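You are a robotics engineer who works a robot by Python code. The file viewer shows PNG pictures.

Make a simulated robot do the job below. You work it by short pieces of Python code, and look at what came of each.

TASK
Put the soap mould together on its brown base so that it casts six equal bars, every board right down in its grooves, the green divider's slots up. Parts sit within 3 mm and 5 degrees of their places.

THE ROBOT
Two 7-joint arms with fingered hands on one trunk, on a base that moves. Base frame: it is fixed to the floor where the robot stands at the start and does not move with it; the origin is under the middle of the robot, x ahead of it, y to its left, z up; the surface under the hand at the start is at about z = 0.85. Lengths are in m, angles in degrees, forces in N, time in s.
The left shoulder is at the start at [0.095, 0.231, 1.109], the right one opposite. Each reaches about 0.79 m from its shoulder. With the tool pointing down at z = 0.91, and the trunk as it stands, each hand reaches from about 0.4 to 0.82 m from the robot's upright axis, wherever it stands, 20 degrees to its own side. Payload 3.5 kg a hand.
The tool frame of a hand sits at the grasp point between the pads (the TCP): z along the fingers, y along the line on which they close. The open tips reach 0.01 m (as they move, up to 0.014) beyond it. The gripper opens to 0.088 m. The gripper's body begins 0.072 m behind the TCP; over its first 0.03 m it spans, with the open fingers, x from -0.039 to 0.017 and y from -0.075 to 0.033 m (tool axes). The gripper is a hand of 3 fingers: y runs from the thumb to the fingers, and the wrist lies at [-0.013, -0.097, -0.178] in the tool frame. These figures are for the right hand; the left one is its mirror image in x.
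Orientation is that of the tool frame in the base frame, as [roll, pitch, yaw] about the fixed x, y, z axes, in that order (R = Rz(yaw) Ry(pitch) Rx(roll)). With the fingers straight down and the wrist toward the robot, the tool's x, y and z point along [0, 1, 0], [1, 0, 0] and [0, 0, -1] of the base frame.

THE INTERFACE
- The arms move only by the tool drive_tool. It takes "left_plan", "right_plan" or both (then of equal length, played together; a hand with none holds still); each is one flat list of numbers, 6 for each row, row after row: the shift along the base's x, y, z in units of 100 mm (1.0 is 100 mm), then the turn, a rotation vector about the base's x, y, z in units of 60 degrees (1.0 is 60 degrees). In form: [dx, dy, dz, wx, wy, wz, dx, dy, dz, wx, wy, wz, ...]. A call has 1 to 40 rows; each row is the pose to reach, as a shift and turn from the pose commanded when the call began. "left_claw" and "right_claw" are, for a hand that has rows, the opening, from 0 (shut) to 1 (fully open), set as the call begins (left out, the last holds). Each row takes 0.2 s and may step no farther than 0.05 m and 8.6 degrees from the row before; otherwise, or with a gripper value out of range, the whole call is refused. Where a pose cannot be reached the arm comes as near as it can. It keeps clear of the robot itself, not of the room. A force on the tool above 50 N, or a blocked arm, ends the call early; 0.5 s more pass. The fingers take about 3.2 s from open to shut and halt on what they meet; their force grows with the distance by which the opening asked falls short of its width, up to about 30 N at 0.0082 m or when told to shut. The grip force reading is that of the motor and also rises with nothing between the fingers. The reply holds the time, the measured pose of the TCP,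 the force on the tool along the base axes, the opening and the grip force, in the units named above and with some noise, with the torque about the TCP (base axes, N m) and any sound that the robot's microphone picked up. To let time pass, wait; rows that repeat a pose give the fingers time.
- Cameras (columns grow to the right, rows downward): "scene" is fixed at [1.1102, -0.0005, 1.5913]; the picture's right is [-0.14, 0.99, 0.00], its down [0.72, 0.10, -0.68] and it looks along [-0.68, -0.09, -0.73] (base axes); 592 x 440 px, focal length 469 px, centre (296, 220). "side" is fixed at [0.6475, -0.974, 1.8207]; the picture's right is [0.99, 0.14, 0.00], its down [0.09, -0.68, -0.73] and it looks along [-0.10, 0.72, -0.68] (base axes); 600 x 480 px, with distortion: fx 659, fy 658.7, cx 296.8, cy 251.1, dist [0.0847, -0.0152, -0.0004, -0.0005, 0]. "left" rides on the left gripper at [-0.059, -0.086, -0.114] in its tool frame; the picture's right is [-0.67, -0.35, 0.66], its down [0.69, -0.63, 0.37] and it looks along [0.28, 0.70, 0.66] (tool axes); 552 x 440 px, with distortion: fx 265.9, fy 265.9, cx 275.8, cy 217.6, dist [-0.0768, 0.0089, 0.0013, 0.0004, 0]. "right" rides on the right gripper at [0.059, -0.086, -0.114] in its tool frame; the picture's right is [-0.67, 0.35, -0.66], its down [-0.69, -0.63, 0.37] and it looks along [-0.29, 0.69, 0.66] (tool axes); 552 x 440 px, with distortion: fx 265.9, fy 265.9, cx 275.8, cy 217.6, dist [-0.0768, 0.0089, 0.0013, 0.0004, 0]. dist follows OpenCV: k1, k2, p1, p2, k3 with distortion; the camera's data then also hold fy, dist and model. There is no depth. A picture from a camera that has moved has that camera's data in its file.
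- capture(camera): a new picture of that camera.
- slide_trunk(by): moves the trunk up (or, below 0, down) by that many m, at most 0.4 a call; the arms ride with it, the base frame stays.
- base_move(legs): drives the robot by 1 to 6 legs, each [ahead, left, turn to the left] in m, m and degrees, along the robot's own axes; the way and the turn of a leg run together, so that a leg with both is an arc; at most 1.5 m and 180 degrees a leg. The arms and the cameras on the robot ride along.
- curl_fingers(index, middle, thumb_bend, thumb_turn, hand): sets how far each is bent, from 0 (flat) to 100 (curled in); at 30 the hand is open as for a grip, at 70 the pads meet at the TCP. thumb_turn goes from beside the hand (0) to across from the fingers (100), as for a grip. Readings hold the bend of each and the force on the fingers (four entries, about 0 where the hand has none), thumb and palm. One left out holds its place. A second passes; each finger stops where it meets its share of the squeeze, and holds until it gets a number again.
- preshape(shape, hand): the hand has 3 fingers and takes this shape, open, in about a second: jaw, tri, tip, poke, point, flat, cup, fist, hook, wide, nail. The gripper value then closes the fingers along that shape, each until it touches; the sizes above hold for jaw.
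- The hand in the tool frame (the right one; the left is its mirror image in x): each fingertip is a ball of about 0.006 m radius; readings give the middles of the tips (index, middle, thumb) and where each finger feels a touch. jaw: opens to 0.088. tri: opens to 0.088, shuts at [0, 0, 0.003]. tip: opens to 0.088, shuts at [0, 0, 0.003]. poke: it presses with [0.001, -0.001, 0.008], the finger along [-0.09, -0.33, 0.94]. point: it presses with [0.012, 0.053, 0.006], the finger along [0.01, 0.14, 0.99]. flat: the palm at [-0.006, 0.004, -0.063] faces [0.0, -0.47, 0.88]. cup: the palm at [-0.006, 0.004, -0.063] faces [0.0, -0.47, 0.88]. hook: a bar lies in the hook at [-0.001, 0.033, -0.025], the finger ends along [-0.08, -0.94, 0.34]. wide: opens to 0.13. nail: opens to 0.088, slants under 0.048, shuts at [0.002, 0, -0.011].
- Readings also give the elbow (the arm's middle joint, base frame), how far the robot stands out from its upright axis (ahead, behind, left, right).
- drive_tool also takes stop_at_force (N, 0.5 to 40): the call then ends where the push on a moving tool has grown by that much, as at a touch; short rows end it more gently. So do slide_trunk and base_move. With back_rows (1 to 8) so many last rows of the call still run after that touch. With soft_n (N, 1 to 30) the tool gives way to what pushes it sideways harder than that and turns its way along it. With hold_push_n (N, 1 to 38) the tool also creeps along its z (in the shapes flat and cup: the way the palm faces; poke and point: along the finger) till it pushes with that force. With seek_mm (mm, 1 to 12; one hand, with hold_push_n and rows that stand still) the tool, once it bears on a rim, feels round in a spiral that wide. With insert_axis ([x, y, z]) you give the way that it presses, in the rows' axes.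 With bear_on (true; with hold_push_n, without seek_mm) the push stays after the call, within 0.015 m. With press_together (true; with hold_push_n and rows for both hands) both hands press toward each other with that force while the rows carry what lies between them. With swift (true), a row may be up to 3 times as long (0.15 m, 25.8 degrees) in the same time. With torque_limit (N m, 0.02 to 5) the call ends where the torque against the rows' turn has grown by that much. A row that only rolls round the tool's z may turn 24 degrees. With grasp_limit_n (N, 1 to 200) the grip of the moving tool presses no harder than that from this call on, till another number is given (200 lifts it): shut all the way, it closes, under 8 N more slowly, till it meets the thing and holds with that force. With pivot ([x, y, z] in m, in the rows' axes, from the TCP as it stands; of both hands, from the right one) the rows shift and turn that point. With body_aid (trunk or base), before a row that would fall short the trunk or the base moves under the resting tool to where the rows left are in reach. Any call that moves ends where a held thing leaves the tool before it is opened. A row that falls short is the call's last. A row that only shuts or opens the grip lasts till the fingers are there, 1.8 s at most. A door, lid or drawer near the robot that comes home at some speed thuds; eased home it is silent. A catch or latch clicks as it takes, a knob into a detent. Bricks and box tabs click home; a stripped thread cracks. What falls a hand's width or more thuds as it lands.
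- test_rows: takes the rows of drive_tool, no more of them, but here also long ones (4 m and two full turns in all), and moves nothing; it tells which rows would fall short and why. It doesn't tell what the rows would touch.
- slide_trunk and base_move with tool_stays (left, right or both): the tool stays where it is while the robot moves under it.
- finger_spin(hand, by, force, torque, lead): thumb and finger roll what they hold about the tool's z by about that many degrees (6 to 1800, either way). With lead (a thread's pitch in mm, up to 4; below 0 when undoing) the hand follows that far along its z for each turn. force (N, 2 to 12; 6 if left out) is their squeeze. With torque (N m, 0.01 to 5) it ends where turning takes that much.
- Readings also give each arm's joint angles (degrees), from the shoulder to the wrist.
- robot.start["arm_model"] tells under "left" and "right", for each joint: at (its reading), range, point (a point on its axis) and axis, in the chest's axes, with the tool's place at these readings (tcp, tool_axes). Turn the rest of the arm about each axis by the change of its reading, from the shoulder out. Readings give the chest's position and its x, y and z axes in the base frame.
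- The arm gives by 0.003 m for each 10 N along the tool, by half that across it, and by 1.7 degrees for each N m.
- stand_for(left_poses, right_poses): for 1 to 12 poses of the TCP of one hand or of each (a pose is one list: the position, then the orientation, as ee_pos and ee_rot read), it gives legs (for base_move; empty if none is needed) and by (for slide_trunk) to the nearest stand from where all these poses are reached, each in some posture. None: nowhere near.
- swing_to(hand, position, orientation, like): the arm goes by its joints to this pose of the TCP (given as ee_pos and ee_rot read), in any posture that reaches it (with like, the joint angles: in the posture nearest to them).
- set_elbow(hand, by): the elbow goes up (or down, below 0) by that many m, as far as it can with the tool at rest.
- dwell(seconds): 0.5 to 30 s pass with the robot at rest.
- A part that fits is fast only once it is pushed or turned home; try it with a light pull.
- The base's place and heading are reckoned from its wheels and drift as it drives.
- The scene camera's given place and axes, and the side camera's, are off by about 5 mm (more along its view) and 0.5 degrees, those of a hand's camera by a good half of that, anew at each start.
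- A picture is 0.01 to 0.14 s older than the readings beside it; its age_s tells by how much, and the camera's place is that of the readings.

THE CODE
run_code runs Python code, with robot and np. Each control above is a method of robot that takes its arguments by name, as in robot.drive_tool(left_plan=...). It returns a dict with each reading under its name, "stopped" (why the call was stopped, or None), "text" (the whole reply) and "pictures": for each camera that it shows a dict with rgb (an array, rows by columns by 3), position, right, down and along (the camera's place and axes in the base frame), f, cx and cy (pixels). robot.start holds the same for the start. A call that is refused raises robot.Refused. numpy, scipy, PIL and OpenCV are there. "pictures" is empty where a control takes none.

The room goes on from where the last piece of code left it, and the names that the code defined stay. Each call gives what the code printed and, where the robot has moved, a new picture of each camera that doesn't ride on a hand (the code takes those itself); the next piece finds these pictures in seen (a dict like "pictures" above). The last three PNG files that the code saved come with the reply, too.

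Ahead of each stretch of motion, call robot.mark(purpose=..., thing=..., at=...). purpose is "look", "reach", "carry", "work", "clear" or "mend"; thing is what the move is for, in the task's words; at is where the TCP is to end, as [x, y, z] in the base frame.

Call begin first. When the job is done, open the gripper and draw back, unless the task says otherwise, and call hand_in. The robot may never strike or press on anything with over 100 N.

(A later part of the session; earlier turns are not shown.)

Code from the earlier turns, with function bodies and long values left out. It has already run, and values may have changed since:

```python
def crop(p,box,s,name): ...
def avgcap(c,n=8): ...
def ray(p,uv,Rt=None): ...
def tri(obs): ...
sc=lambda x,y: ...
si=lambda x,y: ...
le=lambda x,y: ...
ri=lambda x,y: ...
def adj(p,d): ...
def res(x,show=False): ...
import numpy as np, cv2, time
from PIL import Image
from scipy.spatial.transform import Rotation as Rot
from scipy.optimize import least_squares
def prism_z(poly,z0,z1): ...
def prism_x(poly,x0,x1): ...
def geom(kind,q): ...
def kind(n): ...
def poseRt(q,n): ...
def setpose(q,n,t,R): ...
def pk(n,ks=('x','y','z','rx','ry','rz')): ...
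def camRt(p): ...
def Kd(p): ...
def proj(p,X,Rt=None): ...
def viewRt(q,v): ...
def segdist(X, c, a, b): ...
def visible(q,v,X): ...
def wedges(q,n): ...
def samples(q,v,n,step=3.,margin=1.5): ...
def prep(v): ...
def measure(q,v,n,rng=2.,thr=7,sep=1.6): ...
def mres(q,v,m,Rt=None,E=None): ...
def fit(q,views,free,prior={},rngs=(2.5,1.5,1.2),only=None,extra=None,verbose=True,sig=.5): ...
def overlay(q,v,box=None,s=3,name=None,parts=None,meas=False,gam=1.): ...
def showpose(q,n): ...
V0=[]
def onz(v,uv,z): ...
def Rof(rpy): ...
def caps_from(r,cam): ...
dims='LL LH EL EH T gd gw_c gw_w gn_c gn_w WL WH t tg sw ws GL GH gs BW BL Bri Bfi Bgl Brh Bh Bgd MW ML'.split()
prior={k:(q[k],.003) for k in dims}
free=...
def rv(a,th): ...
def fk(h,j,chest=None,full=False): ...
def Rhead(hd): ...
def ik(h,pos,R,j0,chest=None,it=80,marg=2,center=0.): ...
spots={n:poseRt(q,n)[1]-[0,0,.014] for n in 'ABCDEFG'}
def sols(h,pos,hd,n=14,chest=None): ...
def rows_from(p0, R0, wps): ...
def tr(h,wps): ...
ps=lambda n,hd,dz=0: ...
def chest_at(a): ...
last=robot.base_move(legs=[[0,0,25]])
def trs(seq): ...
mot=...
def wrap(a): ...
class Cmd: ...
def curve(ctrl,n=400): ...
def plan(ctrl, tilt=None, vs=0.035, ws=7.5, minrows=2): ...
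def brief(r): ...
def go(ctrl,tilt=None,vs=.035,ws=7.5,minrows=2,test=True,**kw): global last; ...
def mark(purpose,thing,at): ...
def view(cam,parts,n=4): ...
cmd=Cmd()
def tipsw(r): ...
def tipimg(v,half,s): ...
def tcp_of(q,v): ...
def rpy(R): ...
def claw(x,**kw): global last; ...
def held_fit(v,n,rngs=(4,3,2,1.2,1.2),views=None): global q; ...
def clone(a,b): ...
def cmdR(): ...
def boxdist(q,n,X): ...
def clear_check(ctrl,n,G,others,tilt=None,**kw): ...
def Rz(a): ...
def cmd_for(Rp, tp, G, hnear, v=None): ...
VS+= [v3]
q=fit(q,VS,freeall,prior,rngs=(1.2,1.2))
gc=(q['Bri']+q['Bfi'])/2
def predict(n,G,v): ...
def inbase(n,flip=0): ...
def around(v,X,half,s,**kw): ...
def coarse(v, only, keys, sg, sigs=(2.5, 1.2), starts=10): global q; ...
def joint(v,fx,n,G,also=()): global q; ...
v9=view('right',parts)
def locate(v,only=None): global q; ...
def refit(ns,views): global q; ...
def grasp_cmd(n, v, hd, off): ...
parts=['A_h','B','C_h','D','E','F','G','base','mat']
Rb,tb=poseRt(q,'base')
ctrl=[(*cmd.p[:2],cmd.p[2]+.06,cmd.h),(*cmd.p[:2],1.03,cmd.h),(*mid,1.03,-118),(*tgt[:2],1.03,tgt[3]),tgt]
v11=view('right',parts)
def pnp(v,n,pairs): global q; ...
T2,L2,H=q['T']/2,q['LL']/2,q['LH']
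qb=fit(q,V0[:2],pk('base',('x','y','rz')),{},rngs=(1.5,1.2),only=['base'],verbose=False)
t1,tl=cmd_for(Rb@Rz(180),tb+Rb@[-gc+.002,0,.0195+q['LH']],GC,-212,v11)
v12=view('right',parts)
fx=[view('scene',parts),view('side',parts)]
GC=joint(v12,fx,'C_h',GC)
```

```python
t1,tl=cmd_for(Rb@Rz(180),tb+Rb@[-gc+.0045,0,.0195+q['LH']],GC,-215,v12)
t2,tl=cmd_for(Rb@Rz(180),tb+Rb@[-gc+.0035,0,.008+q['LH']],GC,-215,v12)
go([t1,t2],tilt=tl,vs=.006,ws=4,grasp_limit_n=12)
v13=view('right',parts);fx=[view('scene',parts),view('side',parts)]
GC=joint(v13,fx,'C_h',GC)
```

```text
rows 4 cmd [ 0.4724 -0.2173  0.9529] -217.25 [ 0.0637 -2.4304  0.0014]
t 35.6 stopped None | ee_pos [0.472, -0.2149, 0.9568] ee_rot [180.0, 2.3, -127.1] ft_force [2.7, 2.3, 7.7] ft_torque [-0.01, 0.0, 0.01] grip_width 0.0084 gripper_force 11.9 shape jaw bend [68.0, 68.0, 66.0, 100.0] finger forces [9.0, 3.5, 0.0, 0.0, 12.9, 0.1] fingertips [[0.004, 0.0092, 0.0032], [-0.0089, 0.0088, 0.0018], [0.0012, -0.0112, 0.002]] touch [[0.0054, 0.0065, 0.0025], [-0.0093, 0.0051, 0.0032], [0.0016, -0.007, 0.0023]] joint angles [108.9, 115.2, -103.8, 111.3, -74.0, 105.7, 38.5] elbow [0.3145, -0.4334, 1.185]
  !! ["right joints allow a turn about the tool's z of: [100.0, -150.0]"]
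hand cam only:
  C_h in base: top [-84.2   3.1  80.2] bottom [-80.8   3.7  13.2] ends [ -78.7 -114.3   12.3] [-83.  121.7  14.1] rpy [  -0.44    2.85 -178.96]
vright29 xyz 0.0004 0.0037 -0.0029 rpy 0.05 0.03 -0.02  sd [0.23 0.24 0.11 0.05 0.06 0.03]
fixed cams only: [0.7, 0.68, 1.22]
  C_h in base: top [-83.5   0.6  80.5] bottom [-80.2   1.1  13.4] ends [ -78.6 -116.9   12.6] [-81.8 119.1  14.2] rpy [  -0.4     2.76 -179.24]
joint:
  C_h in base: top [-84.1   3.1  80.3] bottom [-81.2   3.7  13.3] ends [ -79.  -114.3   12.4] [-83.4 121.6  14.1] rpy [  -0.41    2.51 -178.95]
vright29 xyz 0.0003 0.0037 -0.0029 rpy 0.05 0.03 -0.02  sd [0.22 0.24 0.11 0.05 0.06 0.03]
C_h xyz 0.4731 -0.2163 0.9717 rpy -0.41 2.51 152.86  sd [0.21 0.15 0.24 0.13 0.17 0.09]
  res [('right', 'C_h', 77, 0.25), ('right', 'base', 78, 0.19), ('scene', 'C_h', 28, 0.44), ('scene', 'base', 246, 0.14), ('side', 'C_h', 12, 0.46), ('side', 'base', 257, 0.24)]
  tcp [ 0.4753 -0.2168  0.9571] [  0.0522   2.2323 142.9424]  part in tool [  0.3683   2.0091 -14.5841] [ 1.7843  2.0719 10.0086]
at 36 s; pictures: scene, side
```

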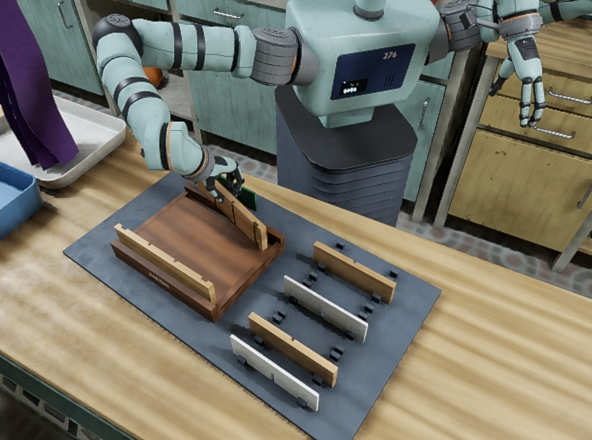

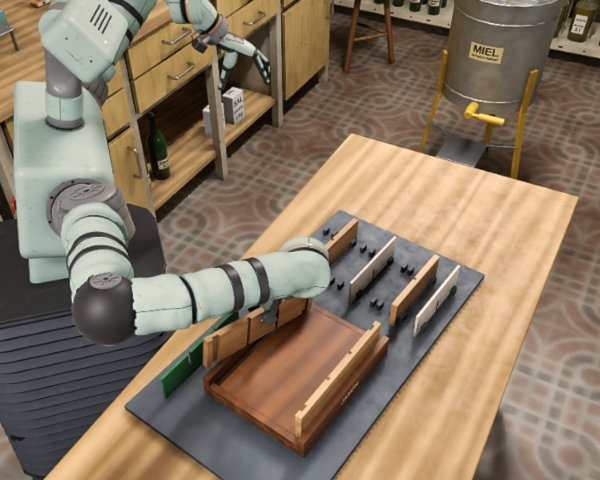

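```python
def search_held(v,n,G0,yaws=(-6,-3,0,3,6),starts=3):
    global q
    best=None
    for a in yaws:
        predict(n,(G0[0]@Rz(a),G0[1]),v);s_=coarse(v,[n],pk(n),[.002]*3+[.03]*3,sigs=(5,2.5,1.2),starts=starts)
        if best is None or s_>best[0]: best=(s_,dict(q))
    q=best[1];print('score',best[0]);R,t=tcp_of(q,v);Rn,tn=poseRt(q,n);return (R.T@Rn,R.T@(tn-t))
GC=search_held(v13,'C_h',(Rhead(0).T,np.array([0,0,-.013])))
GC=joint(v13,fx,'C_h',GC)
qb=fit(q,fx,pk('base',('x','y','rz')),{},rngs=(1.5,1.2),only=['base'],verbose=False);showpose(qb,'base')
overlay(q,v13,(0,0,470,440),2.4,'a.png',gam=.6);
```

```text
score 0.7312332484178227
hand cam only:
  C_h in base: top [-80.5   4.8  81.9] bottom [-86.3   0.4  15.2] ends [-110.4 -114.7   25. ] [-62.3 115.5   5.4] rpy [  4.78  -4.12 167.86]
vright29 xyz 0.0001 0.0037 -0.0029 rpy 0.07 0.09 0.00  sd [0.22 0.19 0.09 0.05 0.05 0.03]
fixed cams only: [0.22, 0.33, 0.46]
  C_h in base: top [-81.4   4.6  81.3] bottom [-87.1  -0.2  14.5] ends [-112.3 -115.    24.9] [-62.  114.6   4.1] rpy [  5.08  -3.84 167.31]
joint:
  C_h in base: top [-80.5   4.7  81.8] bottom [-86.4   0.3  15. ] ends [-110.5 -114.8   24.8] [-62.3 115.3   5.3] rpy [  4.75  -4.17 167.8 ]
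vright29 xyz -0.0002 0.0037 -0.0029 rpy 0.08 0.13 0.02  sd [0.21 0.18 0.08 0.05 0.05 0.03]
C_h xyz 0.4770 -0.2167 0.9731 rpy 4.75 -4.17 139.61  sd [0.11 0.1  0.12 0.04 0.08 0.03]
  res [('right', 'C_h', 531, 0.2), ('right', 'base', 254, 0.24), ('scene', 'C_h', 89, 0.15), ('scene', 'base', 280, 0.13), ('side', 'C_h', 68, 0.52), ('side', 'base', 296, 0.22)]
  tcp [ 0.4751 -0.217   0.9569] [ -0.0546   2.2601 142.9051]  part in tool [ -2.0195  -1.3309 -16.1397] [ 7.0107 -3.9786 -3.4545]
base xyz 0.5457 -0.2589 0.8913 rpy 0.00 0.00 -28.17  sd [0.08 0.1  0.   0.   0.   0.05]
at 36 s; pictures: a.png
```

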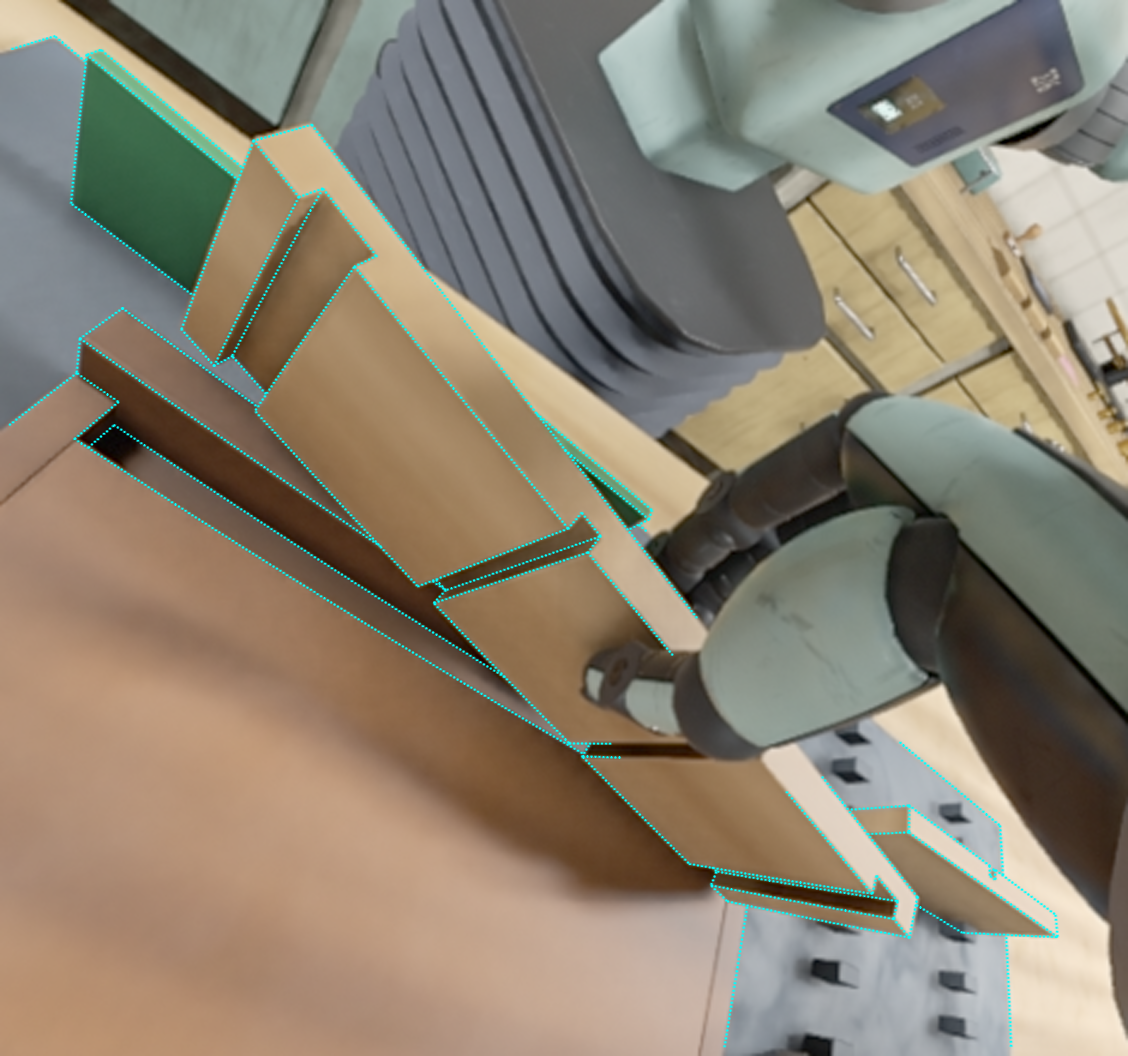

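```python
def Gmake(e,t): return (Rhead(0).T@Rot.from_euler('xyz',e,degrees=True).as_matrix(),np.array(t)/1000)
mark('mend','second long side board',tb+Rb@[-gc,0,.075])
Gg=Gmake([6.5,-2.5,-3],[-2,-1,-15.5])
t1,tl=cmd_for(Rb@Rz(180),tb+Rb@[-gc+.002,0,.0245+q['LH']],Gg,-208,v12)
print(t1,np.degrees(tl))
go([(*cmd.p[:2],cmd.p[2]+.011,cmd.h+1),t1],tilt=tl,vs=.006,ws=4)
v14=view('right',parts);fx=[view('scene',parts),view('side',parts)]
GC=search_held(v14,'C_h',Gg,yaws=(-2,0,2),starts=2)
GC=joint(v14,fx,'C_h',GC)
```

```text
(np.float64(0.4700348122255714), np.float64(-0.21880330148714872), np.float64(0.9660180521065816), np.float64(-205.43989501901785)) [ 2.792  -6.1549  0.1501]
rows 6 cmd [ 0.47   -0.2188  0.966 ] -205.44 [ 2.792  -6.1549  0.1501]
t 37.1 stopped None | ee_pos [0.4705, -0.2183, 0.9659] ee_rot [-177.3, 6.3, -115.3] ft_force [-0.9, 1.0, -0.9] ft_torque [-0.01, 0.03, 0.0] grip_width 0.0081 gripper_force 12.2 shape jaw bend [68.0, 68.0, 66.0, 100.0] finger forces [7.4, 3.5, 0.1, 0.0, 10.9, 0.1] fingertips [[0.004, 0.0092, 0.0032], [-0.0077, 0.0093, 0.0019], [0.0012, -0.0112, 0.002]] touch [[0.0054, 0.0049, 0.0028], [-0.0077, 0.0044, 0.0031], [0.0001, -0.0073, 0.0021]] joint angles [109.1, 115.7, -100.8, 113.1, -78.7, 111.0, 27.3] elbow [0.3142, -0.4332, 1.1822]
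  !! ["right joints allow a turn about the tool's z of: [110.0, -130.0]"]
score 0.7522600965536461
hand cam only:
  C_h in base: top [-82.8  -0.4  90.7] bottom [-82.8   2.   23.6] ends [ -81.1 -115.9   19.4] [-84.4 119.9  27.9] rpy [  -2.07    0.08 -179.2 ]
vright32 xyz -0.0002 0.0031 -0.0034 rpy 0.03 -0.05 -0.05  sd [0.29 0.22 0.12 0.05 0.07 0.03]
fixed cams only: [0.23, 0.19, 0.33]
  C_h in base: top [-82.9  -0.7  90.6] bottom [-82.8   1.4  23.5] ends [ -81.1 -116.5   19.8] [-84.5 119.3  27.3] rpy [  -1.82    0.08 -179.17]
joint:
  C_h in base: top [-82.9  -0.6  90.6] bottom [-82.8   1.9  23.5] ends [ -81.2 -116.    19.2] [-84.4 119.8  27.8] rpy [  -2.08    0.05 -179.23]
vright32 xyz -0.0004 0.0030 -0.0034 rpy 0.02 -0.02 -0.04  sd [0.21 0.17 0.1  0.04 0.05 0.02]
C_h xyz 0.4724 -0.2201 0.9820 rpy -2.08 0.05 152.58  sd [0.1  0.1  0.12 0.05 0.08 0.03]
  res [('right', 'C_h', 534, 0.13), ('right', 'base', 164, 0.24), ('scene', 'C_h', 127, 0.11), ('scene', 'base', 269, 0.13), ('side', 'C_h', 88, 0.13), ('side', 'base', 300, 0.24)]
  tcp [ 0.473  -0.2193  0.9668] [  2.8604   6.2274 154.6021]  part in tool [ -0.6719  -0.6399 -15.1479] [ 4.2391 -2.5862 -2.0066]
at 37 s; pictures: scene, side
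```

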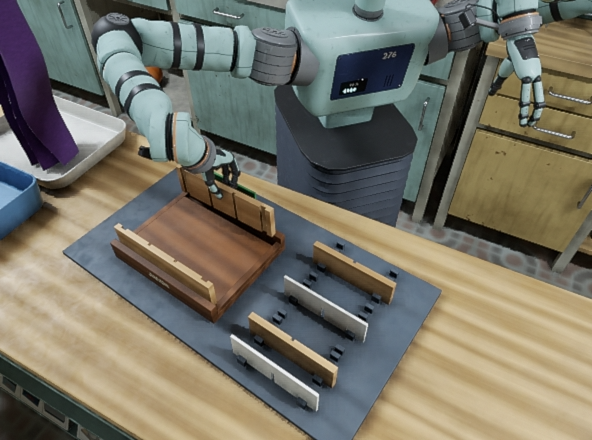

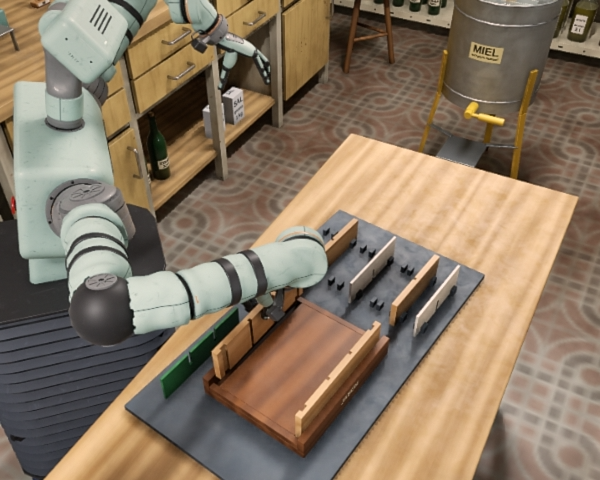

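```python
def snap(v,n):
    m=n.split('_')[0]+'_'+v['id'];clone(n,m);w=dict(v);w['parts']=[m if p==n else p for p in v['parts']];return w,m
EXTRA=['A_h']
w,m=snap(v14,'C_h');VS+=[v9,w];EXTRA.append(m)
def globalfit():
    global q,Rb,tb,gc
    fa=free+sum([pk('v'+v['id']) for v in VS if 'v'+v['id']+'.x' in q],[])+sum([pk(n) for n in EXTRA],[])
    q=fit(q,VS,fa,prior,rngs=(1.2,1.2))
    print({k:float(round(q[k]*1000,1)) for k in dims})
    for n in ['base','camright']+['v'+v['id'] for v in VS[4:] if v['cam']=='right']: showpose(q,n)
    Rb,tb=poseRt(q,'base');gc=(q['Bri']+q['Bfi'])/2
t=time.time();globalfit();print(time.time()-t)
clone(m,'C_h');inbase('C_h');inbase('A_h')
def Gof(v,n):
    R,t=tcp_of(q,v);Rn,tn=poseRt(q,n);return (R.T@Rn,R.T@(tn-t))
GC=Gof(v14,'C_h');print(GC[1])
mark('carry','second long side board',tb+Rb@[-gc,0,.042])
t1,tl=cmd_for(Rb@Rz(180),tb+Rb@[-gc+.0025,0,.018+q['LH']],GC,-208,v14)
t2,tl=cmd_for(Rb@Rz(180),tb+Rb@[-gc+.0008,0,.005+q['LH']],GC,-208,v14)
go([t1,t2],tilt=tl,vs=.006,ws=4,stop_at_force=5)
v15=view('right',parts);fx=[view('scene',parts),view('side',parts)]
GC=joint(v15,fx,'C_h',GC)
```

```text
rng 1.2 n 9987 med|e| 0.091 -> 0.089
rng 1.2 n 9994 med|e| 0.089 -> 0.089
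{'LL': 236.6, 'LH': 67.4, 'EL': 167.3, 'EH': 55.6, 'T': 11.7, 'gd': 5.0, 'gw_c': 100.9, 'gw_w': 13.5, 'gn_c': 32.6, 'gn_w': 6.3, 'WL': 166.9, 'WH': 54.8, 't': 5.0, 'tg': 4.6, 'sw': 6.4, 'ws': 28.2, 'GL': 197.4, 'GH': 55.3, 'gs': 27.3, 'BW': 211.1, 'BL': 260.8, 'Bri': 92.8, 'Bfi': 78.9, 'Bgl': 239.3, 'Brh': 15.5, 'Bh': 27.9, 'Bgd': 12.8, 'MW': 358.0, 'ML': 657.4}
base xyz 0.5440 -0.2586 0.8904 rpy 0.00 0.00 -28.20  sd [0.48 0.47 1.89 0.   0.   0.11]
camright xyz 0.0001 0.0000 0.0022 rpy -0.17 -0.32 0.23  sd [1.31 0.75 1.3  0.09 0.07 0.08]
vright1 xyz -0.0012 -0.0001 0.0003 rpy 0.06 0.07 0.01  sd [0.52 0.48 0.41 0.06 0.06 0.06]
vright2 xyz 0.0005 -0.0009 0.0000 rpy -0.02 -0.11 -0.06  sd [0.37 0.38 0.35 0.05 0.06 0.05]
vright5 xyz -0.0003 0.0002 -0.0003 rpy -0.07 -0.00 0.08  sd [0.39 0.39 0.35 0.05 0.06 0.05]
vright19 xyz 0.0008 0.0006 0.0005 rpy -0.04 -0.07 0.05  sd [0.37 0.37 0.36 0.06 0.06 0.05]
vright32 xyz 0.0003 0.0003 -0.0008 rpy 0.02 0.02 -0.04  sd [0.55 0.63 0.54 0.07 0.08 0.06]
11.02744174003601
  C_h in base: top [-83.   -0.4  90.8] bottom [-83.    2.   23.5] ends [ -81.4 -116.2   19.2] [-84.6 120.2  27.8] rpy [  -2.07    0.01 -179.22]
  A_h in base: top [87.1  1.1 56. ] bottom [ 87.2   1.2 -11.3] ends [ 87.1 119.5 -11.2] [  87.3 -117.1  -11.5] rpy [ 0.07 -0.13  0.04]
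[-0.0008 -0.0026 -0.0148]
rows 5 cmd [ 0.4682 -0.2179  0.9475] -206.23 [ 2.7135 -4.0891  0.0969]
t 38.5 stopped None | ee_pos [0.4667, -0.2174, 0.9479] ee_rot [-177.3, 4.3, -116.2] ft_force [0.2, 0.7, -0.6] ft_torque [0.0, -0.01, -0.03] grip_width 0.0081 gripper_force 12.0 shape jaw bend [68.0, 67.0, 66.0, 100.0] finger forces [7.4, 3.2, 0.2, 0.0, 10.9, 0.1] fingertips [[0.0037, 0.0089, 0.0029], [-0.0101, 0.0091, 0.0029], [-0.0004, -0.01, 0.0027]] touch [[0.0034, 0.0064, 0.0026], [-0.0099, 0.0041, 0.0026], [0.0, -0.006, 0.0023]] joint angles [107.2, 114.8, -102.1, 114.1, -78.3, 107.4, 29.8] elbow [0.3193, -0.4307, 1.1835]
  !! ["right joints allow a turn about the tool's z of: [110.0, -130.0]"]
hand cam only:
  C_h in base: top [-86.9   0.   72.9] bottom [-84.5  -0.5   5.5] ends [ -82.8 -118.7    6.5] [-86.2 117.8   4.6] rpy [   0.44    1.99 -179.17]
vright35 xyz 0.0001 0.0002 0.0002 rpy -0.05 0.02 -0.02  sd [0.23 0.17 0.09 0.04 0.06 0.02]
fixed cams only: [0.27, 0.21, 0.42]
  C_h in base: top [-87.   -0.   72.7] bottom [-84.6  -0.6   5.4] ends [ -82.7 -118.9    6.6] [-86.5 117.6   4.2] rpy [   0.57    1.98 -179.07]
joint:
  C_h in base: top [-86.9   0.   72.8] bottom [-84.5  -0.5   5.5] ends [ -82.8 -118.7    6.5] [-86.2 117.8   4.6] rpy [   0.44    1.99 -179.17]
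vright35 xyz 0.0001 0.0002 0.0002 rpy -0.05 0.02 -0.02  sd [0.19 0.14 0.08 0.04 0.05 0.02]
C_h xyz 0.4674 -0.2175 0.9633 rpy 0.44 1.99 152.64  sd [0.09 0.08 0.1  0.04 0.07 0.03]
  res [('right', 'C_h', 549, 0.1), ('right', 'base', 147, 0.09), ('scene', 'C_h', 103, 0.1), ('scene', 'base', 210, 0.1), ('side', 'C_h', 83, 0.08), ('side', 'base', 217, 0.23)]
  tcp [ 0.4662 -0.2178  0.9484] [  2.7996   4.3577 153.7779]  part in tool [ -1.9078  -1.7327 -14.7461] [ 4.8525 -0.7286 -0.9855]
at 38 s; pictures: scene, side
```

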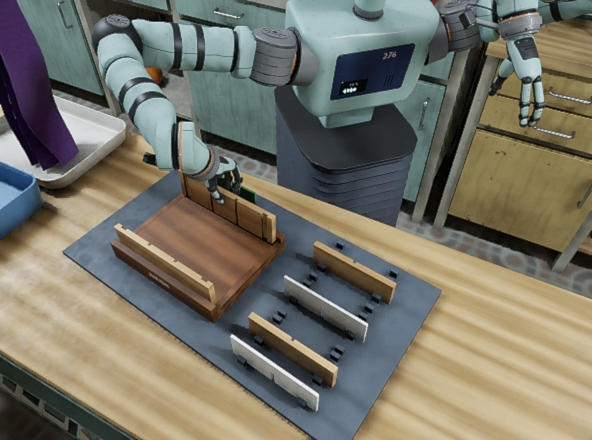

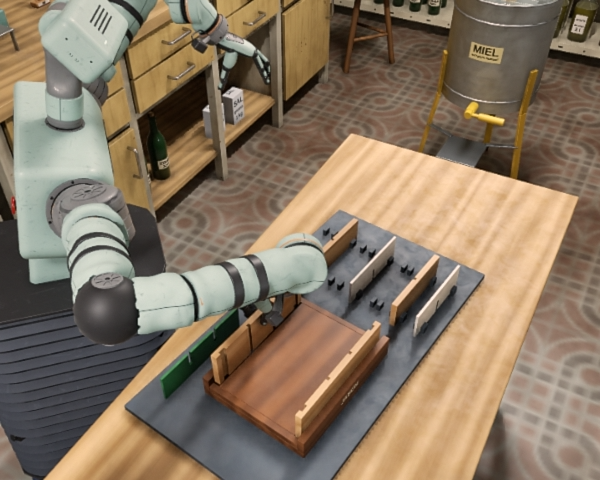

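```python
refit(['A_h'],fx)
t1,tl=cmd_for(Rb@Rz(180),tb+Rb@[-gc-.0008,.0002,.003+q['LH']],GC,-208,v15)
t2,tl=cmd_for(Rb@Rz(180),tb+Rb@[-gc-.0006,.0002,-.0135+q['LH']],GC,-208,v15)
mot=mot.replace("R=Rhead(p[3])@Rot.from_rotvec(cmd.tilt+(t1-cmd.tilt)*ui).as_matrix()","R=Rhead(p[3])@Rot.from_rotvec(cmd.tilt+(t1-cmd.tilt)*min(1,ui/plan.tfrac)).as_matrix()")
k_=view.k;exec(mot);view.k=k_;plan.tfrac=.25
go([t1,t1,t2],tilt=tl,vs=.004,stop_at_force=8)
plan.tfrac=1
v16=view('right',parts);fx=[view('scene',parts),view('side',parts)]
GC=joint(v16,fx,'C_h',GC)
overlay(q,v16,(0,0,470,440),2.4,'a.png',gam=.6);
```

```text
A_h in base: top [85.7  0.4 55.6] bottom [ 85.4   0.5 -11.7] ends [ 85.3 118.8 -11.7] [  85.5 -117.8  -11.8] rpy [0.04 0.29 0.05]
rows 7 cmd [ 0.4683 -0.2176  0.9286] -207.2 [ 0.7276 -4.5714  0.029 ]
t 40.4 stopped None | ee_pos [0.467, -0.2187, 0.9319] ee_rot [-179.3, 4.7, -117.2] ft_force [0.0, 0.1, 1.9] ft_torque [0.04, -0.01, -0.04] grip_width 0.0081 gripper_force 11.8 shape jaw bend [68.0, 67.0, 66.0, 100.0] finger forces [7.7, 3.5, 0.0, 0.1, 10.8, 0.0] fingertips [[0.0037, 0.0089, 0.0029], [-0.0109, 0.0092, 0.003], [-0.0004, -0.01, 0.0027]] touch [[0.0038, 0.0061, 0.0027], [-0.0101, 0.0051, 0.0033], [0.0006, -0.0065, 0.0022]] joint angles [104.8, 113.6, -104.0, 112.7, -75.6, 103.9, 28.7] elbow [0.3243, -0.4275, 1.1805]
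  !! ["right joints allow a turn about the tool's z of: [110.0, -130.0]"]
hand cam only:
  C_h in base: top [-85.8   0.2  55.9] bottom [-86.    0.2 -11.5] ends [ -85.6 -118.1  -11.5] [-86.4 118.5 -11.5] rpy [  -0.01   -0.21 -179.81]
vright38 xyz 0.0005 0.0004 0.0002 rpy 0.01 0.04 0.00  sd [0.22 0.16 0.07 0.04 0.06 0.02]
fixed cams only: [0.32, 0.32, 0.52]
  C_h in base: top [-85.9   0.   55.8] bottom [-86.1  -0.  -11.6] ends [ -85.7 -118.3  -11.6] [-86.6 118.3 -11.6] rpy [   0.01   -0.2  -179.79]
joint:
  C_h in base: top [-85.8   0.2  55.8] bottom [-86.1   0.2 -11.5] ends [ -85.7 -118.1  -11.6] [-86.4 118.5 -11.5] rpy [  -0.03   -0.21 -179.82]
vright38 xyz 0.0005 0.0004 0.0003 rpy 0.00 0.04 -0.00  sd [0.19 0.14 0.07 0.04 0.05 0.02]
C_h xyz 0.4684 -0.2179 0.9463 rpy -0.03 -0.21 151.98  sd [0.09 0.08 0.11 0.04 0.14 0.03]
  res [('right', 'C_h', 428, 0.14), ('right', 'base', 133, 0.09), ('scene', 'C_h', 69, 0.1), ('scene', 'base', 254, 0.13), ('side', 'C_h', 65, 0.1), ('side', 'base', 254, 0.23)]
  tcp [ 0.4668 -0.2178  0.931 ] [  0.7707   4.7446 152.8502]  part in tool [ -1.8701  -1.6727 -15.1252] [ 4.7256 -0.9078 -0.8833]
at 40 s; pictures: scene, side, a.png
```

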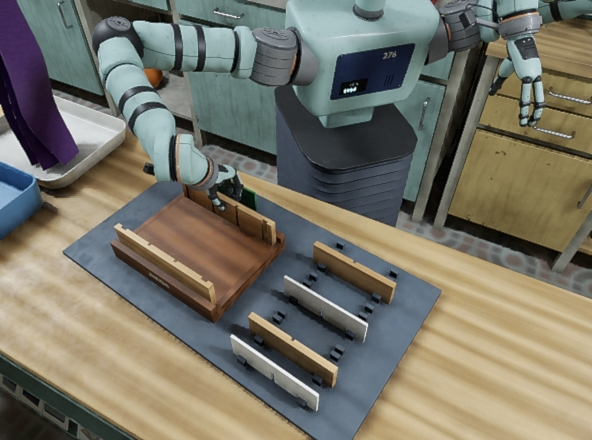

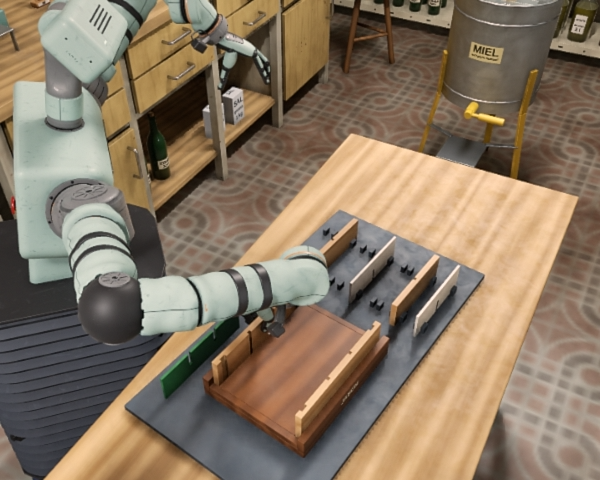

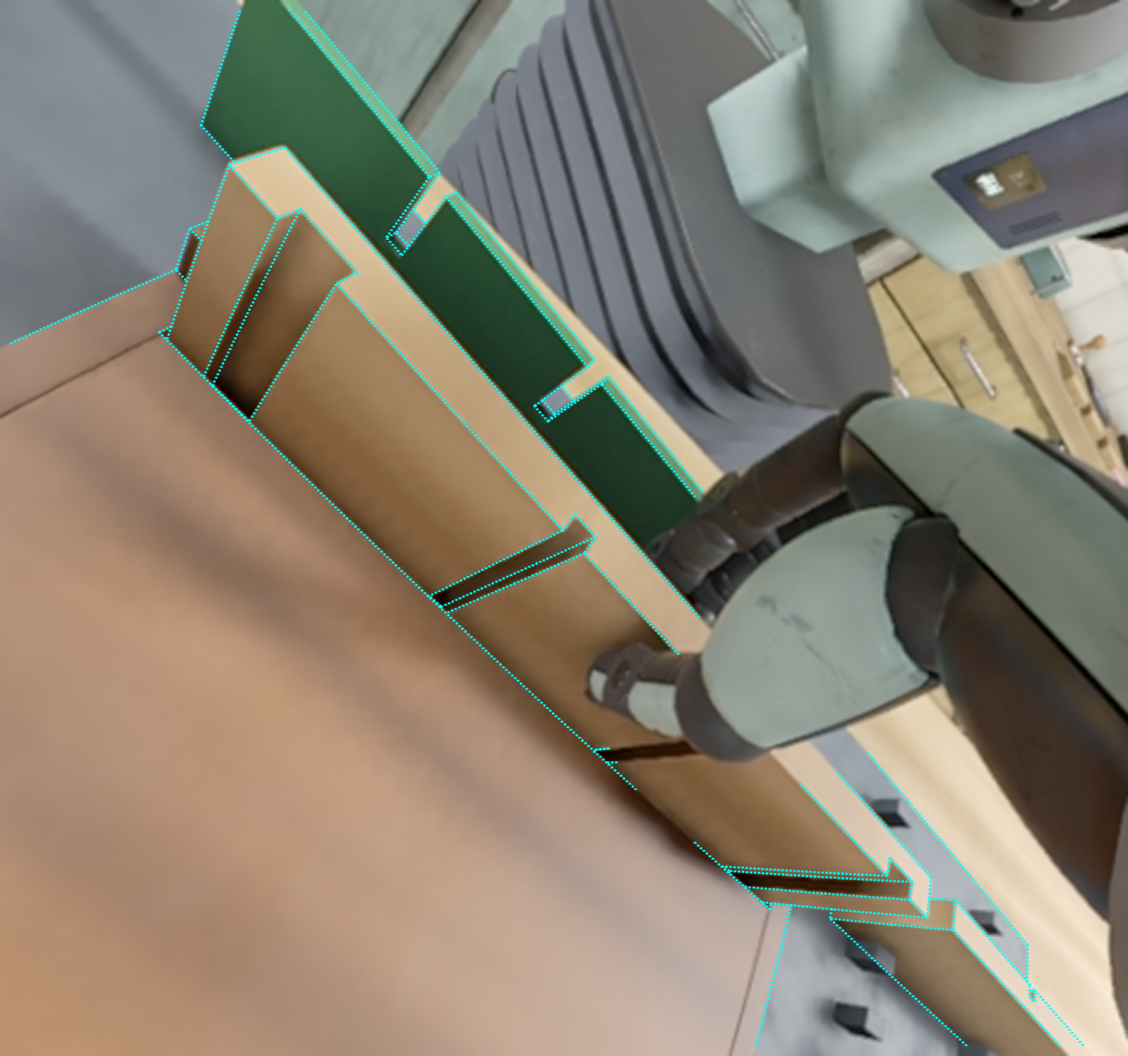

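```python
mark('clear','second long side board',cmd.p+[0,0,.05])
claw(.33)
def trs(seq):
    rows=[];prev=np.zeros(3);R0=cmdR()
    for n,hd,*o in seq:
        P=spots[n] if isinstance(n,str) else np.array(n)
        for p in([P+[0,0,o[0]]] if o else [P+[0,0,.075],P,P+[0,0,.075]]):
            w=Rot.from_matrix(Rhead(hd)@R0.T).as_rotvec();a=np.linalg.norm(w)
            want=np.array([0,0,np.radians(hd-cmd.h)])
            if a>.5:
                w2=w*(a-2*np.pi)/a
                if np.linalg.norm(w2-want)<np.linalg.norm(w-want): w=w2
            rows+=list((p-cmd.p)*10)+list(np.degrees(w)/60)
    try: print(seq,'\n  ',robot.test_rows(right_plan=[float(x) for x in rows])['text'].split('right fingertips')[0])
    except robot.Refused as e: print(e)
trs([('B',-208),('endL',-118),('E',-28),('endR',-118),('G',-208),('mid',-208)])
trs([('B',-208),('endR',-298),('G',-208),('mid',-208)])
trs([('endL',-118,.07),('E',-28),('mid',-118,.08),('endR',-118)])
trs([('endL',-118,.07),('D',-28),('mid',-118),('F',-28),('mid',-118)])
trs([('endL',-118,.07),('E',-28),('endL',62)])
```

```text
t 41.8 stopped None | ee_pos [0.4678, -0.2193, 0.9283] ee_rot [-179.3, 4.7, -117.2] ft_force [0.0, 0.7, 0.0] mean force [-0.3, -0.16, 1.05] ft_torque [0.01, 0.01, 0.05] grip_width 0.0293 gripper_force 0.1 shape jaw bend [57.0, 58.0, 57.0, 100.0] finger forces [0.1, 0.1, 0.0, 0.0, 0.0, 0.1] fingertips [[0.0047, 0.0194, 0.0037], [-0.0099, 0.0199, 0.0036], [-0.0008, -0.021, 0.0022]] joint angles [104.7, 113.5, -104.2, 112.8, -75.5, 103.5, 28.9] elbow [0.3243, -0.4275, 1.1805]
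  !! ["right joints allow a turn about the tool's z of: [110.0, -130.0]"]
[('B', -208), ('endL', -118), ('E', -28), ('endR', -118), ('G', -208), ('mid', -208)] 
   right hand would fall short: row 10, 11 (row 10: joint 5, 6 at its end (1 is at the shoulder); short by 0.059 m and 13.0 degrees; another posture of the arm reaches the last pose; with body_aid the robot looks for a place from which the rows are in reach)

[('B', -208), ('endR', -298), ('G', -208), ('mid', -208)] 
   every row is in reach

[('endL', -118, 0.07), ('E', -28), ('mid', -118, 0.08), ('endR', -118)] 
   right hand would fall short: row 6, 7, 8 (row 6: joint 3, 6 at its end (1 is at the shoulder); short by 0.062 m and 0.0 degrees; another posture of the arm reaches the last pose; with body_aid the robot looks for a place from which the rows are in reach)

[('endL', -118, 0.07), ('D', -28), ('mid', -118), ('F', -28), ('mid', -118)] 
   every row is in reach

[('endL', -118, 0.07), ('E', -28), ('endL', 62)] 
   right hand would fall short: row 5, 6, 7 (row 5: joint 7 at its end (1 is at the shoulder); short by 0.064 m and 30.0 degrees; another posture of the arm reaches the last pose; with body_aid the robot looks for a place from which the rows are in reach)
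at 42 s; pictures: scene, side
```

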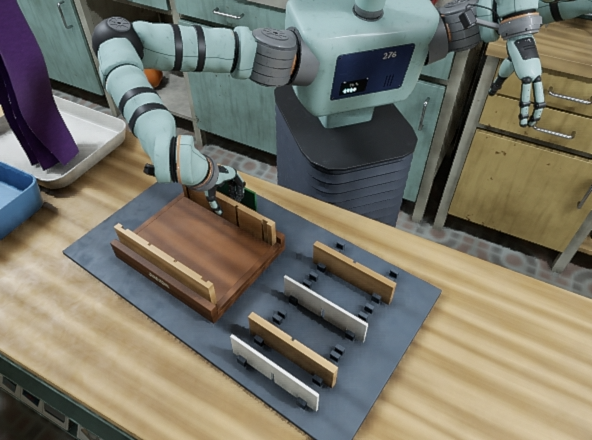

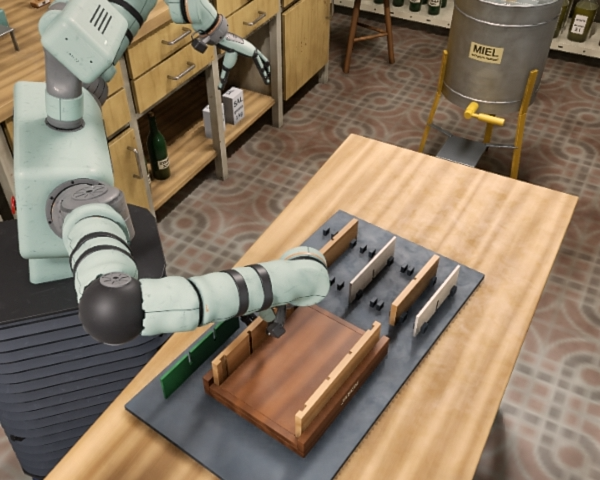

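```python
ch=(last['chest position'],last['chest axes'])
for n,hd,dz in [('endR',-118,.075),('endR',-118,0),('endR',-118,-.09),('mid',-118,.075),('endL',-298,.075),('endL',-298,0),('endR',-298,.075),('endR',-298,0)]:
    S=[j for j in sols('right',spots[n]+[0,0,dz],hd,n=70,chest=ch) if j[5]>0 and j[0]>60]
    S.sort(key=lambda j:j[2]);print(n,hd,dz)
    for j in S[::max(1,len(S)//5)]: print('   ',j.round(),fk('right',j,ch,True)[2][3].round(2))
```

```text
endR -118 0.075
    [  64.  119.  -52.  113. -154.  162.  -96.] [ 0.3  -0.43  1.21]
    [  64.  119.  -52.  113. -153.  162.  -96.] [ 0.3  -0.43  1.21]
    [  64.  119.  -52.  113. -153.  162.  -96.] [ 0.3  -0.43  1.21]
    [ 69.  19.  57. 113.   9. 162. 135.] [ 0.45 -0.12  0.95]
    [ 69.  19.  57. 113.   9. 162. 135.] [ 0.45 -0.12  0.95]
    [ 69.  19.  57. 113.   9. 162. 135.] [ 0.45 -0.12  0.95]
    [ 69.  19.  57. 113.   9. 162. 135.] [ 0.45 -0.12  0.95]
endR -118 0
    [ 148.  118. -144.  115. -162.  155.  -85.] [ 0.31 -0.44  1.16]
    [ 146.  118. -141.  115. -161.  154.  -84.] [ 0.31 -0.44  1.16]
    [ 102.  115. -101.  116. -145.  142.  -74.] [ 0.32 -0.43  1.18]
    [  95.  115.  -94.  117. -144.  141.  -73.] [ 0.32 -0.43  1.19]
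    [  78.  115.  -78.  116. -140.  138.  -71.] [ 0.32 -0.43  1.19]
    [  72.  115.  -72.  116. -139.  137.  -70.] [ 0.32 -0.43  1.19]
    [  66.  115.  -66.  116. -137.  136.  -69.] [ 0.32 -0.43  1.2 ]
endR -118 -0.09
    [ 127.  106. -145.  113. -130.  111.  -49.] [ 0.35 -0.41  1.18]
    [ 102.  108. -118.  114. -132.  114.  -50.] [ 0.35 -0.41  1.17]
    [  89.  108. -104.  115. -132.  116.  -51.] [ 0.35 -0.42  1.17]
    [  75.  108.  -90.  115. -132.  116.  -51.] [ 0.35 -0.42  1.17]
    [  67.  108.  -81.  115. -132.  117.  -52.] [ 0.35 -0.42  1.17]
    [  67.   -2.   81.  115.   54.  115. -169.] [ 0.39 -0.04  0.91]
mid -118 0.075
    [ 150.   93. -143.  104. -132.  145.  -73.] [ 0.37 -0.36  1.25]
    [ 143.   95. -133.  104. -140.  152.  -78.] [ 0.38 -0.37  1.23]
    [ 134.   97. -122.  104. -149.  161.  -85.] [ 0.38 -0.37  1.22]
    [ 133.   97. -121.  104. -150.  162.  -85.] [ 0.38 -0.37  1.22]
    [ 78.   7.  56. 104.   2. 162. 151.] [ 0.43 -0.04  0.98]
    [  96.   -1.   77.  105.   21.  121. -170.] [0.42 0.02 1.05]
endL -298 0.075
    [ 156.  115. -139.  106.  -82.   68.  136.] [ 0.32 -0.43  1.17]
    [ 138.  114. -123.  107.  -79.   66.  136.] [ 0.32 -0.43  1.18]
    [ 114.  114. -100.  107.  -76.   64.  135.] [ 0.32 -0.43  1.19]
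    [101. 114. -87. 107. -74.  63. 135.] [ 0.32 -0.43  1.19]
    [ 82. 114. -69. 107. -71.  62. 134.] [ 0.32 -0.42  1.19]
    [ 74. 114. -61. 107. -70.  62. 134.] [ 0.32 -0.42  1.2 ]
    [ 67. 114. -54. 106. -69.  61. 134.] [ 0.32 -0.42  1.2 ]
endL -298 0
    [ 146.  112. -145.  108.  -74.   49.  136.] [ 0.33 -0.42  1.18]
    [ 142.  112. -141.  108.  -74.   49.  135.] [ 0.33 -0.42  1.18]
    [ 105.  112. -104.  110.  -71.   48.  135.] [ 0.33 -0.42  1.18]
    [ 101.  112. -101.  110.  -70.   48.  135.] [ 0.33 -0.42  1.18]
    [ 71. 112. -70. 110. -67.  47. 135.] [ 0.33 -0.42  1.18]
    [104.   7. 103. 110.  48. 162. -17.] [ 0.44 -0.    1.09]
endR -298 0.075
    [ 133.  145. -107.  106.  -92.  100.  103.] [ 0.19 -0.47  1.1 ]
    [101. 142. -94. 106. -67.  81.  99.] [ 0.18 -0.46  1.18]
    [ 95. 142. -91. 107. -63.  78.  97.] [ 0.18 -0.46  1.19]
    [ 83. 142. -86. 106. -53.  73.  93.] [ 0.18 -0.45  1.22]
    [ 79. 142. -84. 106. -50.  72.  92.] [ 0.18 -0.44  1.23]
    [ 63. 143. -78. 106. -36.  68.  84.] [ 0.19 -0.42  1.26]
endR -298 0
    [ 120.  144. -115.  108.  -79.   77.  101.] [ 0.18 -0.47  1.12]
    [ 104.  141. -109.  109.  -65.   68.   97.] [ 0.18 -0.47  1.17]
    [  90.  139. -102.  109.  -53.   62.   92.] [ 0.19 -0.46  1.2 ]
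    [  86.  139. -100.  109.  -50.   61.   91.] [ 0.19 -0.45  1.21]
    [ 82. 139. -98. 109. -47.  59.  89.] [ 0.2  -0.45  1.21]
at 42 s; pictures: none, as the robot has not moved
```

```python
Bp=poseRt(q,'B')[1]
mark('reach','first end board',Bp+[0,0,-.014])
go([(*cmd.p[:2],.972,cmd.h),(*cmd.p[:2],.992,cmd.h),(*Bp[:2],.992,-208.4),(*Bp[:2],Bp[2]+.022,-208.4)],tilt=[0,0,0])
v17=view('right',parts);fx=[view('scene',parts),view('side',parts)]
refit(['A_h','C_h'],fx)
R,t=locate(v17);print('B in tool',R.T@(Bp-t)*1000)
overlay(q,v17,None,2,'a.png');
```

```text
rows 12 cmd [0.575  0.0411 0.9403] -208.4 [0. 0. 0.]
t 45.1 stopped None | ee_pos [0.5747, 0.0403, 0.9415] ee_rot [179.9, 0.0, -118.4] ft_force [-0.6, 0.2, -0.1] ft_torque [0.01, 0.0, 0.0] grip_width 0.0295 gripper_force 0.0 shape jaw bend [57.0, 58.0, 57.0, 100.0] finger forces [0.0, 0.1, 0.0, 0.0, 0.0, 0.1] fingertips [[0.0047, 0.0194, 0.0037], [-0.0099, 0.0199, 0.0036], [-0.0008, -0.021, 0.0022]] joint angles [106.7, 61.7, -97.1, 73.1, -65.9, 102.3, 46.4] elbow [0.4786, -0.2136, 1.1682]
  !! ["right joints allow a turn about the tool's z of: [80.0, -270.0]"]
  A_h in base: top [85.7  0.4 55.6] bottom [ 85.4   0.5 -11.7] ends [ 85.3 118.8 -11.6] [  85.4 -117.8  -11.9] rpy [0.08 0.29 0.03]
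  C_h in base: top [-85.9   0.1  55.8] bottom [-86.3  -0.1 -11.5] ends [ -85.8 -118.4  -11.3] [-86.7 118.2 -11.8] rpy [   0.12   -0.33 -179.78]
vright41 xyz 0.0012 -0.0001 0.0005 rpy 0.06 -0.07 0.08  sd [0.19 0.16 0.07 0.04 0.05 0.02]
  tcp [0.5722 0.0406 0.9421] [ -0.072   -0.1194 151.634 ] cmd-seen [ 2.7573  0.5401 -1.7881]
B in tool [-1.8348 -2.1995 23.7816]
at 45 s; pictures: scene, side, a.png
```

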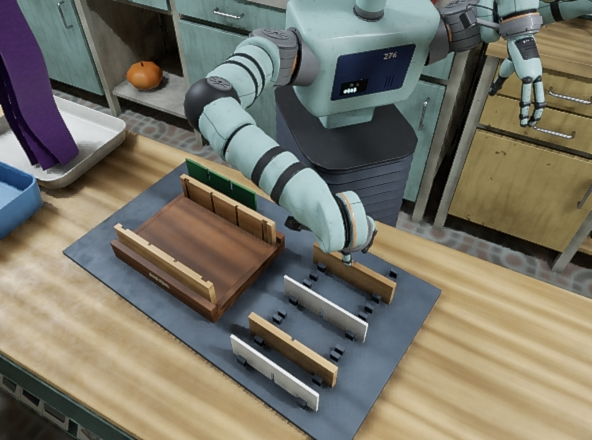

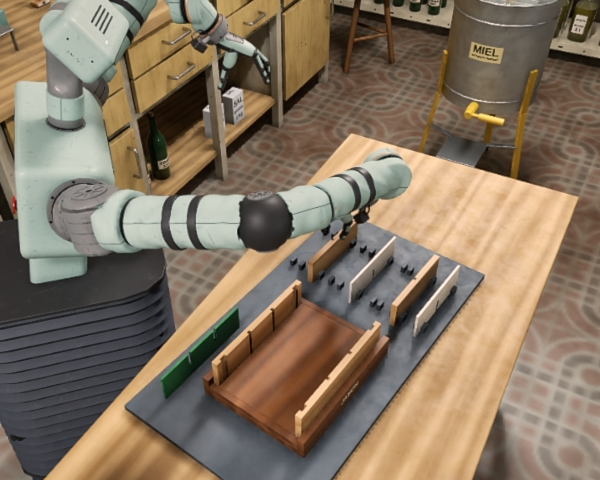

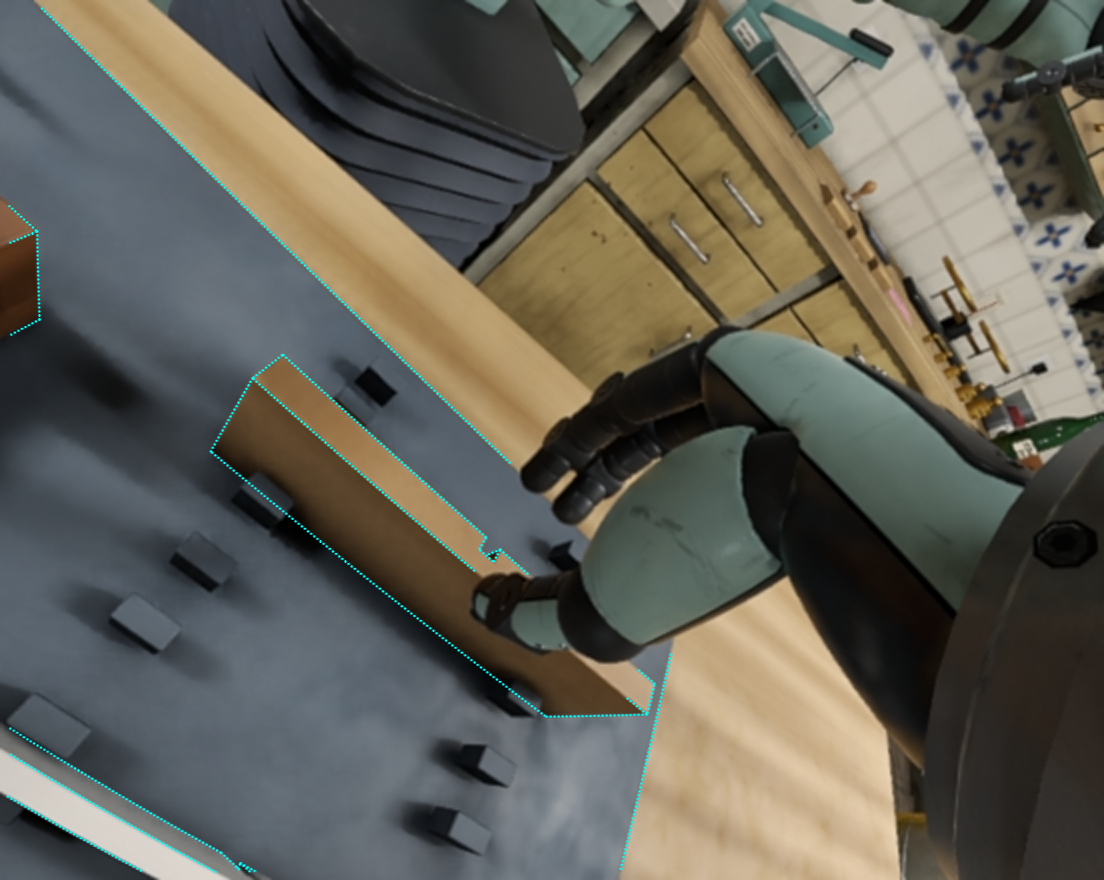

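```python
g,tl=grasp_cmd('B',v17,np.degrees(q['B.rz'])-180,[-.002,-.0009,-.0155])
go([(*g[:2],.929,g[3]),g],tilt=tl,vs=.012)
claw(0.,grasp_limit_n=10)
clone('B','B_h');parts=['A_h','B_h','C_h','D','E','F','G','base','mat']
v18=view('right',parts)
locate(v18,[p for p in parts if p!='B_h'])
GB=held_fit(v18,'B_h')
def slot_between(n1,y1,n2,y2):
    # middle and direction of the line between two grooves, at the boards' tops
    P=[]
    for n,y in((n1,y1),(n2,y2)):
        R,t=poseRt(q,n);P.append(t+R@[-q['T']/2+q['gd'],y,0])
    d=P[0]-P[1];print('gap %.1f'%(np.linalg.norm(d)*1000),'ends in base',[np.round(Rb.T@(p-tb)*1000,1) for p in P])
    return (P[0]+P[1])/2,np.degrees(np.arctan2(d[1],d[0]))
cL,aL=slot_between('A_h',q['gw_c'],'C_h',-q['gw_c'])
RL=Rz(aL+90)   # part x = +u, so that its groove (-x) faces the middle
tgt,tl=cmd_for(RL,cL+[0,0,q['EH']+.008],GB,-118,v18)
print(tgt,np.degrees(tl))
ctrl=[(*cmd.p[:2],cmd.p[2]+.05,cmd.h),(*cmd.p[:2],1.015,cmd.h),(*tgt[:2],1.015,tgt[3]),tgt]
clear_check(ctrl,'B',GB,['A_h','C_h','D','E','base'],tilt=tl)
print(robot.test_rows(right_plan=plan(ctrl+[(*tgt[:2],.93,tgt[3])],tl)[0])['text'])
```

```text
rows 5 cmd [0.576  0.0403 0.901 ] -208.44 [ 0.0719 -0.1195  0.0001]
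t 46.5 stopped None | ee_pos [0.5763, 0.039, 0.9025] ee_rot [-179.7, 0.1, -118.5] ft_force [0.1, 0.0, -0.3] ft_torque [0.01, 0.0, -0.01] grip_width 0.0295 gripper_force 0.0 shape jaw bend [57.0, 58.0, 57.0, 100.0] finger forces [0.1, 0.1, 0.1, 0.0, 0.1, 0.0] fingertips [[0.0047, 0.0194, 0.0037], [-0.0099, 0.0199, 0.0036], [-0.0008, -0.021, 0.0022]] joint angles [102.4, 60.3, -97.0, 72.8, -65.8, 97.7, 46.2] elbow [0.485, -0.2091, 1.1502]
  !! ["right joints allow a turn about the tool's z of: [70.0, -260.0]"]
t 48.2 stopped None | ee_pos [0.5765, 0.0391, 0.9022] ee_rot [-179.7, 0.1, -118.5] ft_force [0.2, 0.3, 0.5] mean force [-0.23, 0.02, 0.07] ft_torque [-0.01, 0.0, -0.03] grip_width 0.0109 gripper_force 10.9 shape jaw bend [67.0, 66.0, 65.0, 100.0] finger forces [5.4, 2.7, 0.1, 0.0, 8.1, 0.0] fingertips [[0.0051, 0.0104, 0.0026], [-0.0097, 0.01, 0.0028], [0.0004, -0.0097, 0.002]] touch [[0.0044, 0.0061, 0.0036], [-0.0087, 0.0061, 0.0033], [0.0002, -0.0056, 0.0012]] joint angles [102.4, 60.3, -97.0, 72.8, -65.8, 97.7, 46.2] elbow [0.485, -0.2091, 1.1502]
  !! ["right joints allow a turn about the tool's z of: [70.0, -260.0]"]
vright44 xyz 0.0007 -0.0003 0.0006 rpy 0.00 -0.02 0.04  sd [0.32 0.19 0.07 0.05 0.07 0.03]
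  tcp [0.5747 0.04   0.9022] [  0.2222   0.0901 151.5965] cmd-seen [ 1.2858  0.3613 -1.1082]
vright44 xyz 0.0007 -0.0003 0.0006 rpy 0.00 -0.03 0.04  sd [0.34 0.2  0.07 0.05 0.08 0.03]
B_h xyz 0.5765 0.0407 0.9185 rpy 0.07 0.73 -28.41  sd [0.14 0.08 0.16 0.12 0.15 0.1 ]
  edge pts 213 of 253 med 0.158
  tcp [0.5747 0.04   0.9022] [  0.2262   0.0848 151.6032]  part in tool [ -1.5     -1.2688 -16.2926] [ -0.0163   0.9538 179.9837]
gap 170.3 ends in base [array([ 84.8, 101.3,  55.8]), array([-85.5, 101. ,  55.6])]
(np.float64(0.5936010030245448), np.float64(-0.17054391468579516), np.float64(0.9923049551858464), np.float64(-118.10677114844728)) [ 0.7997 -0.0513  0.0004]
clearance mm {'A_h': 7, 'C_h': 7, 'D': 61, 'E': 93, 'base': 48}
every row is in reach
right fingertips at the last pose, as now bent (base frame): [[0.593, -0.182, 0.927], [0.581, -0.175, 0.927], [0.598, -0.162, 0.929]]
at 48 s; pictures: scene, side
```

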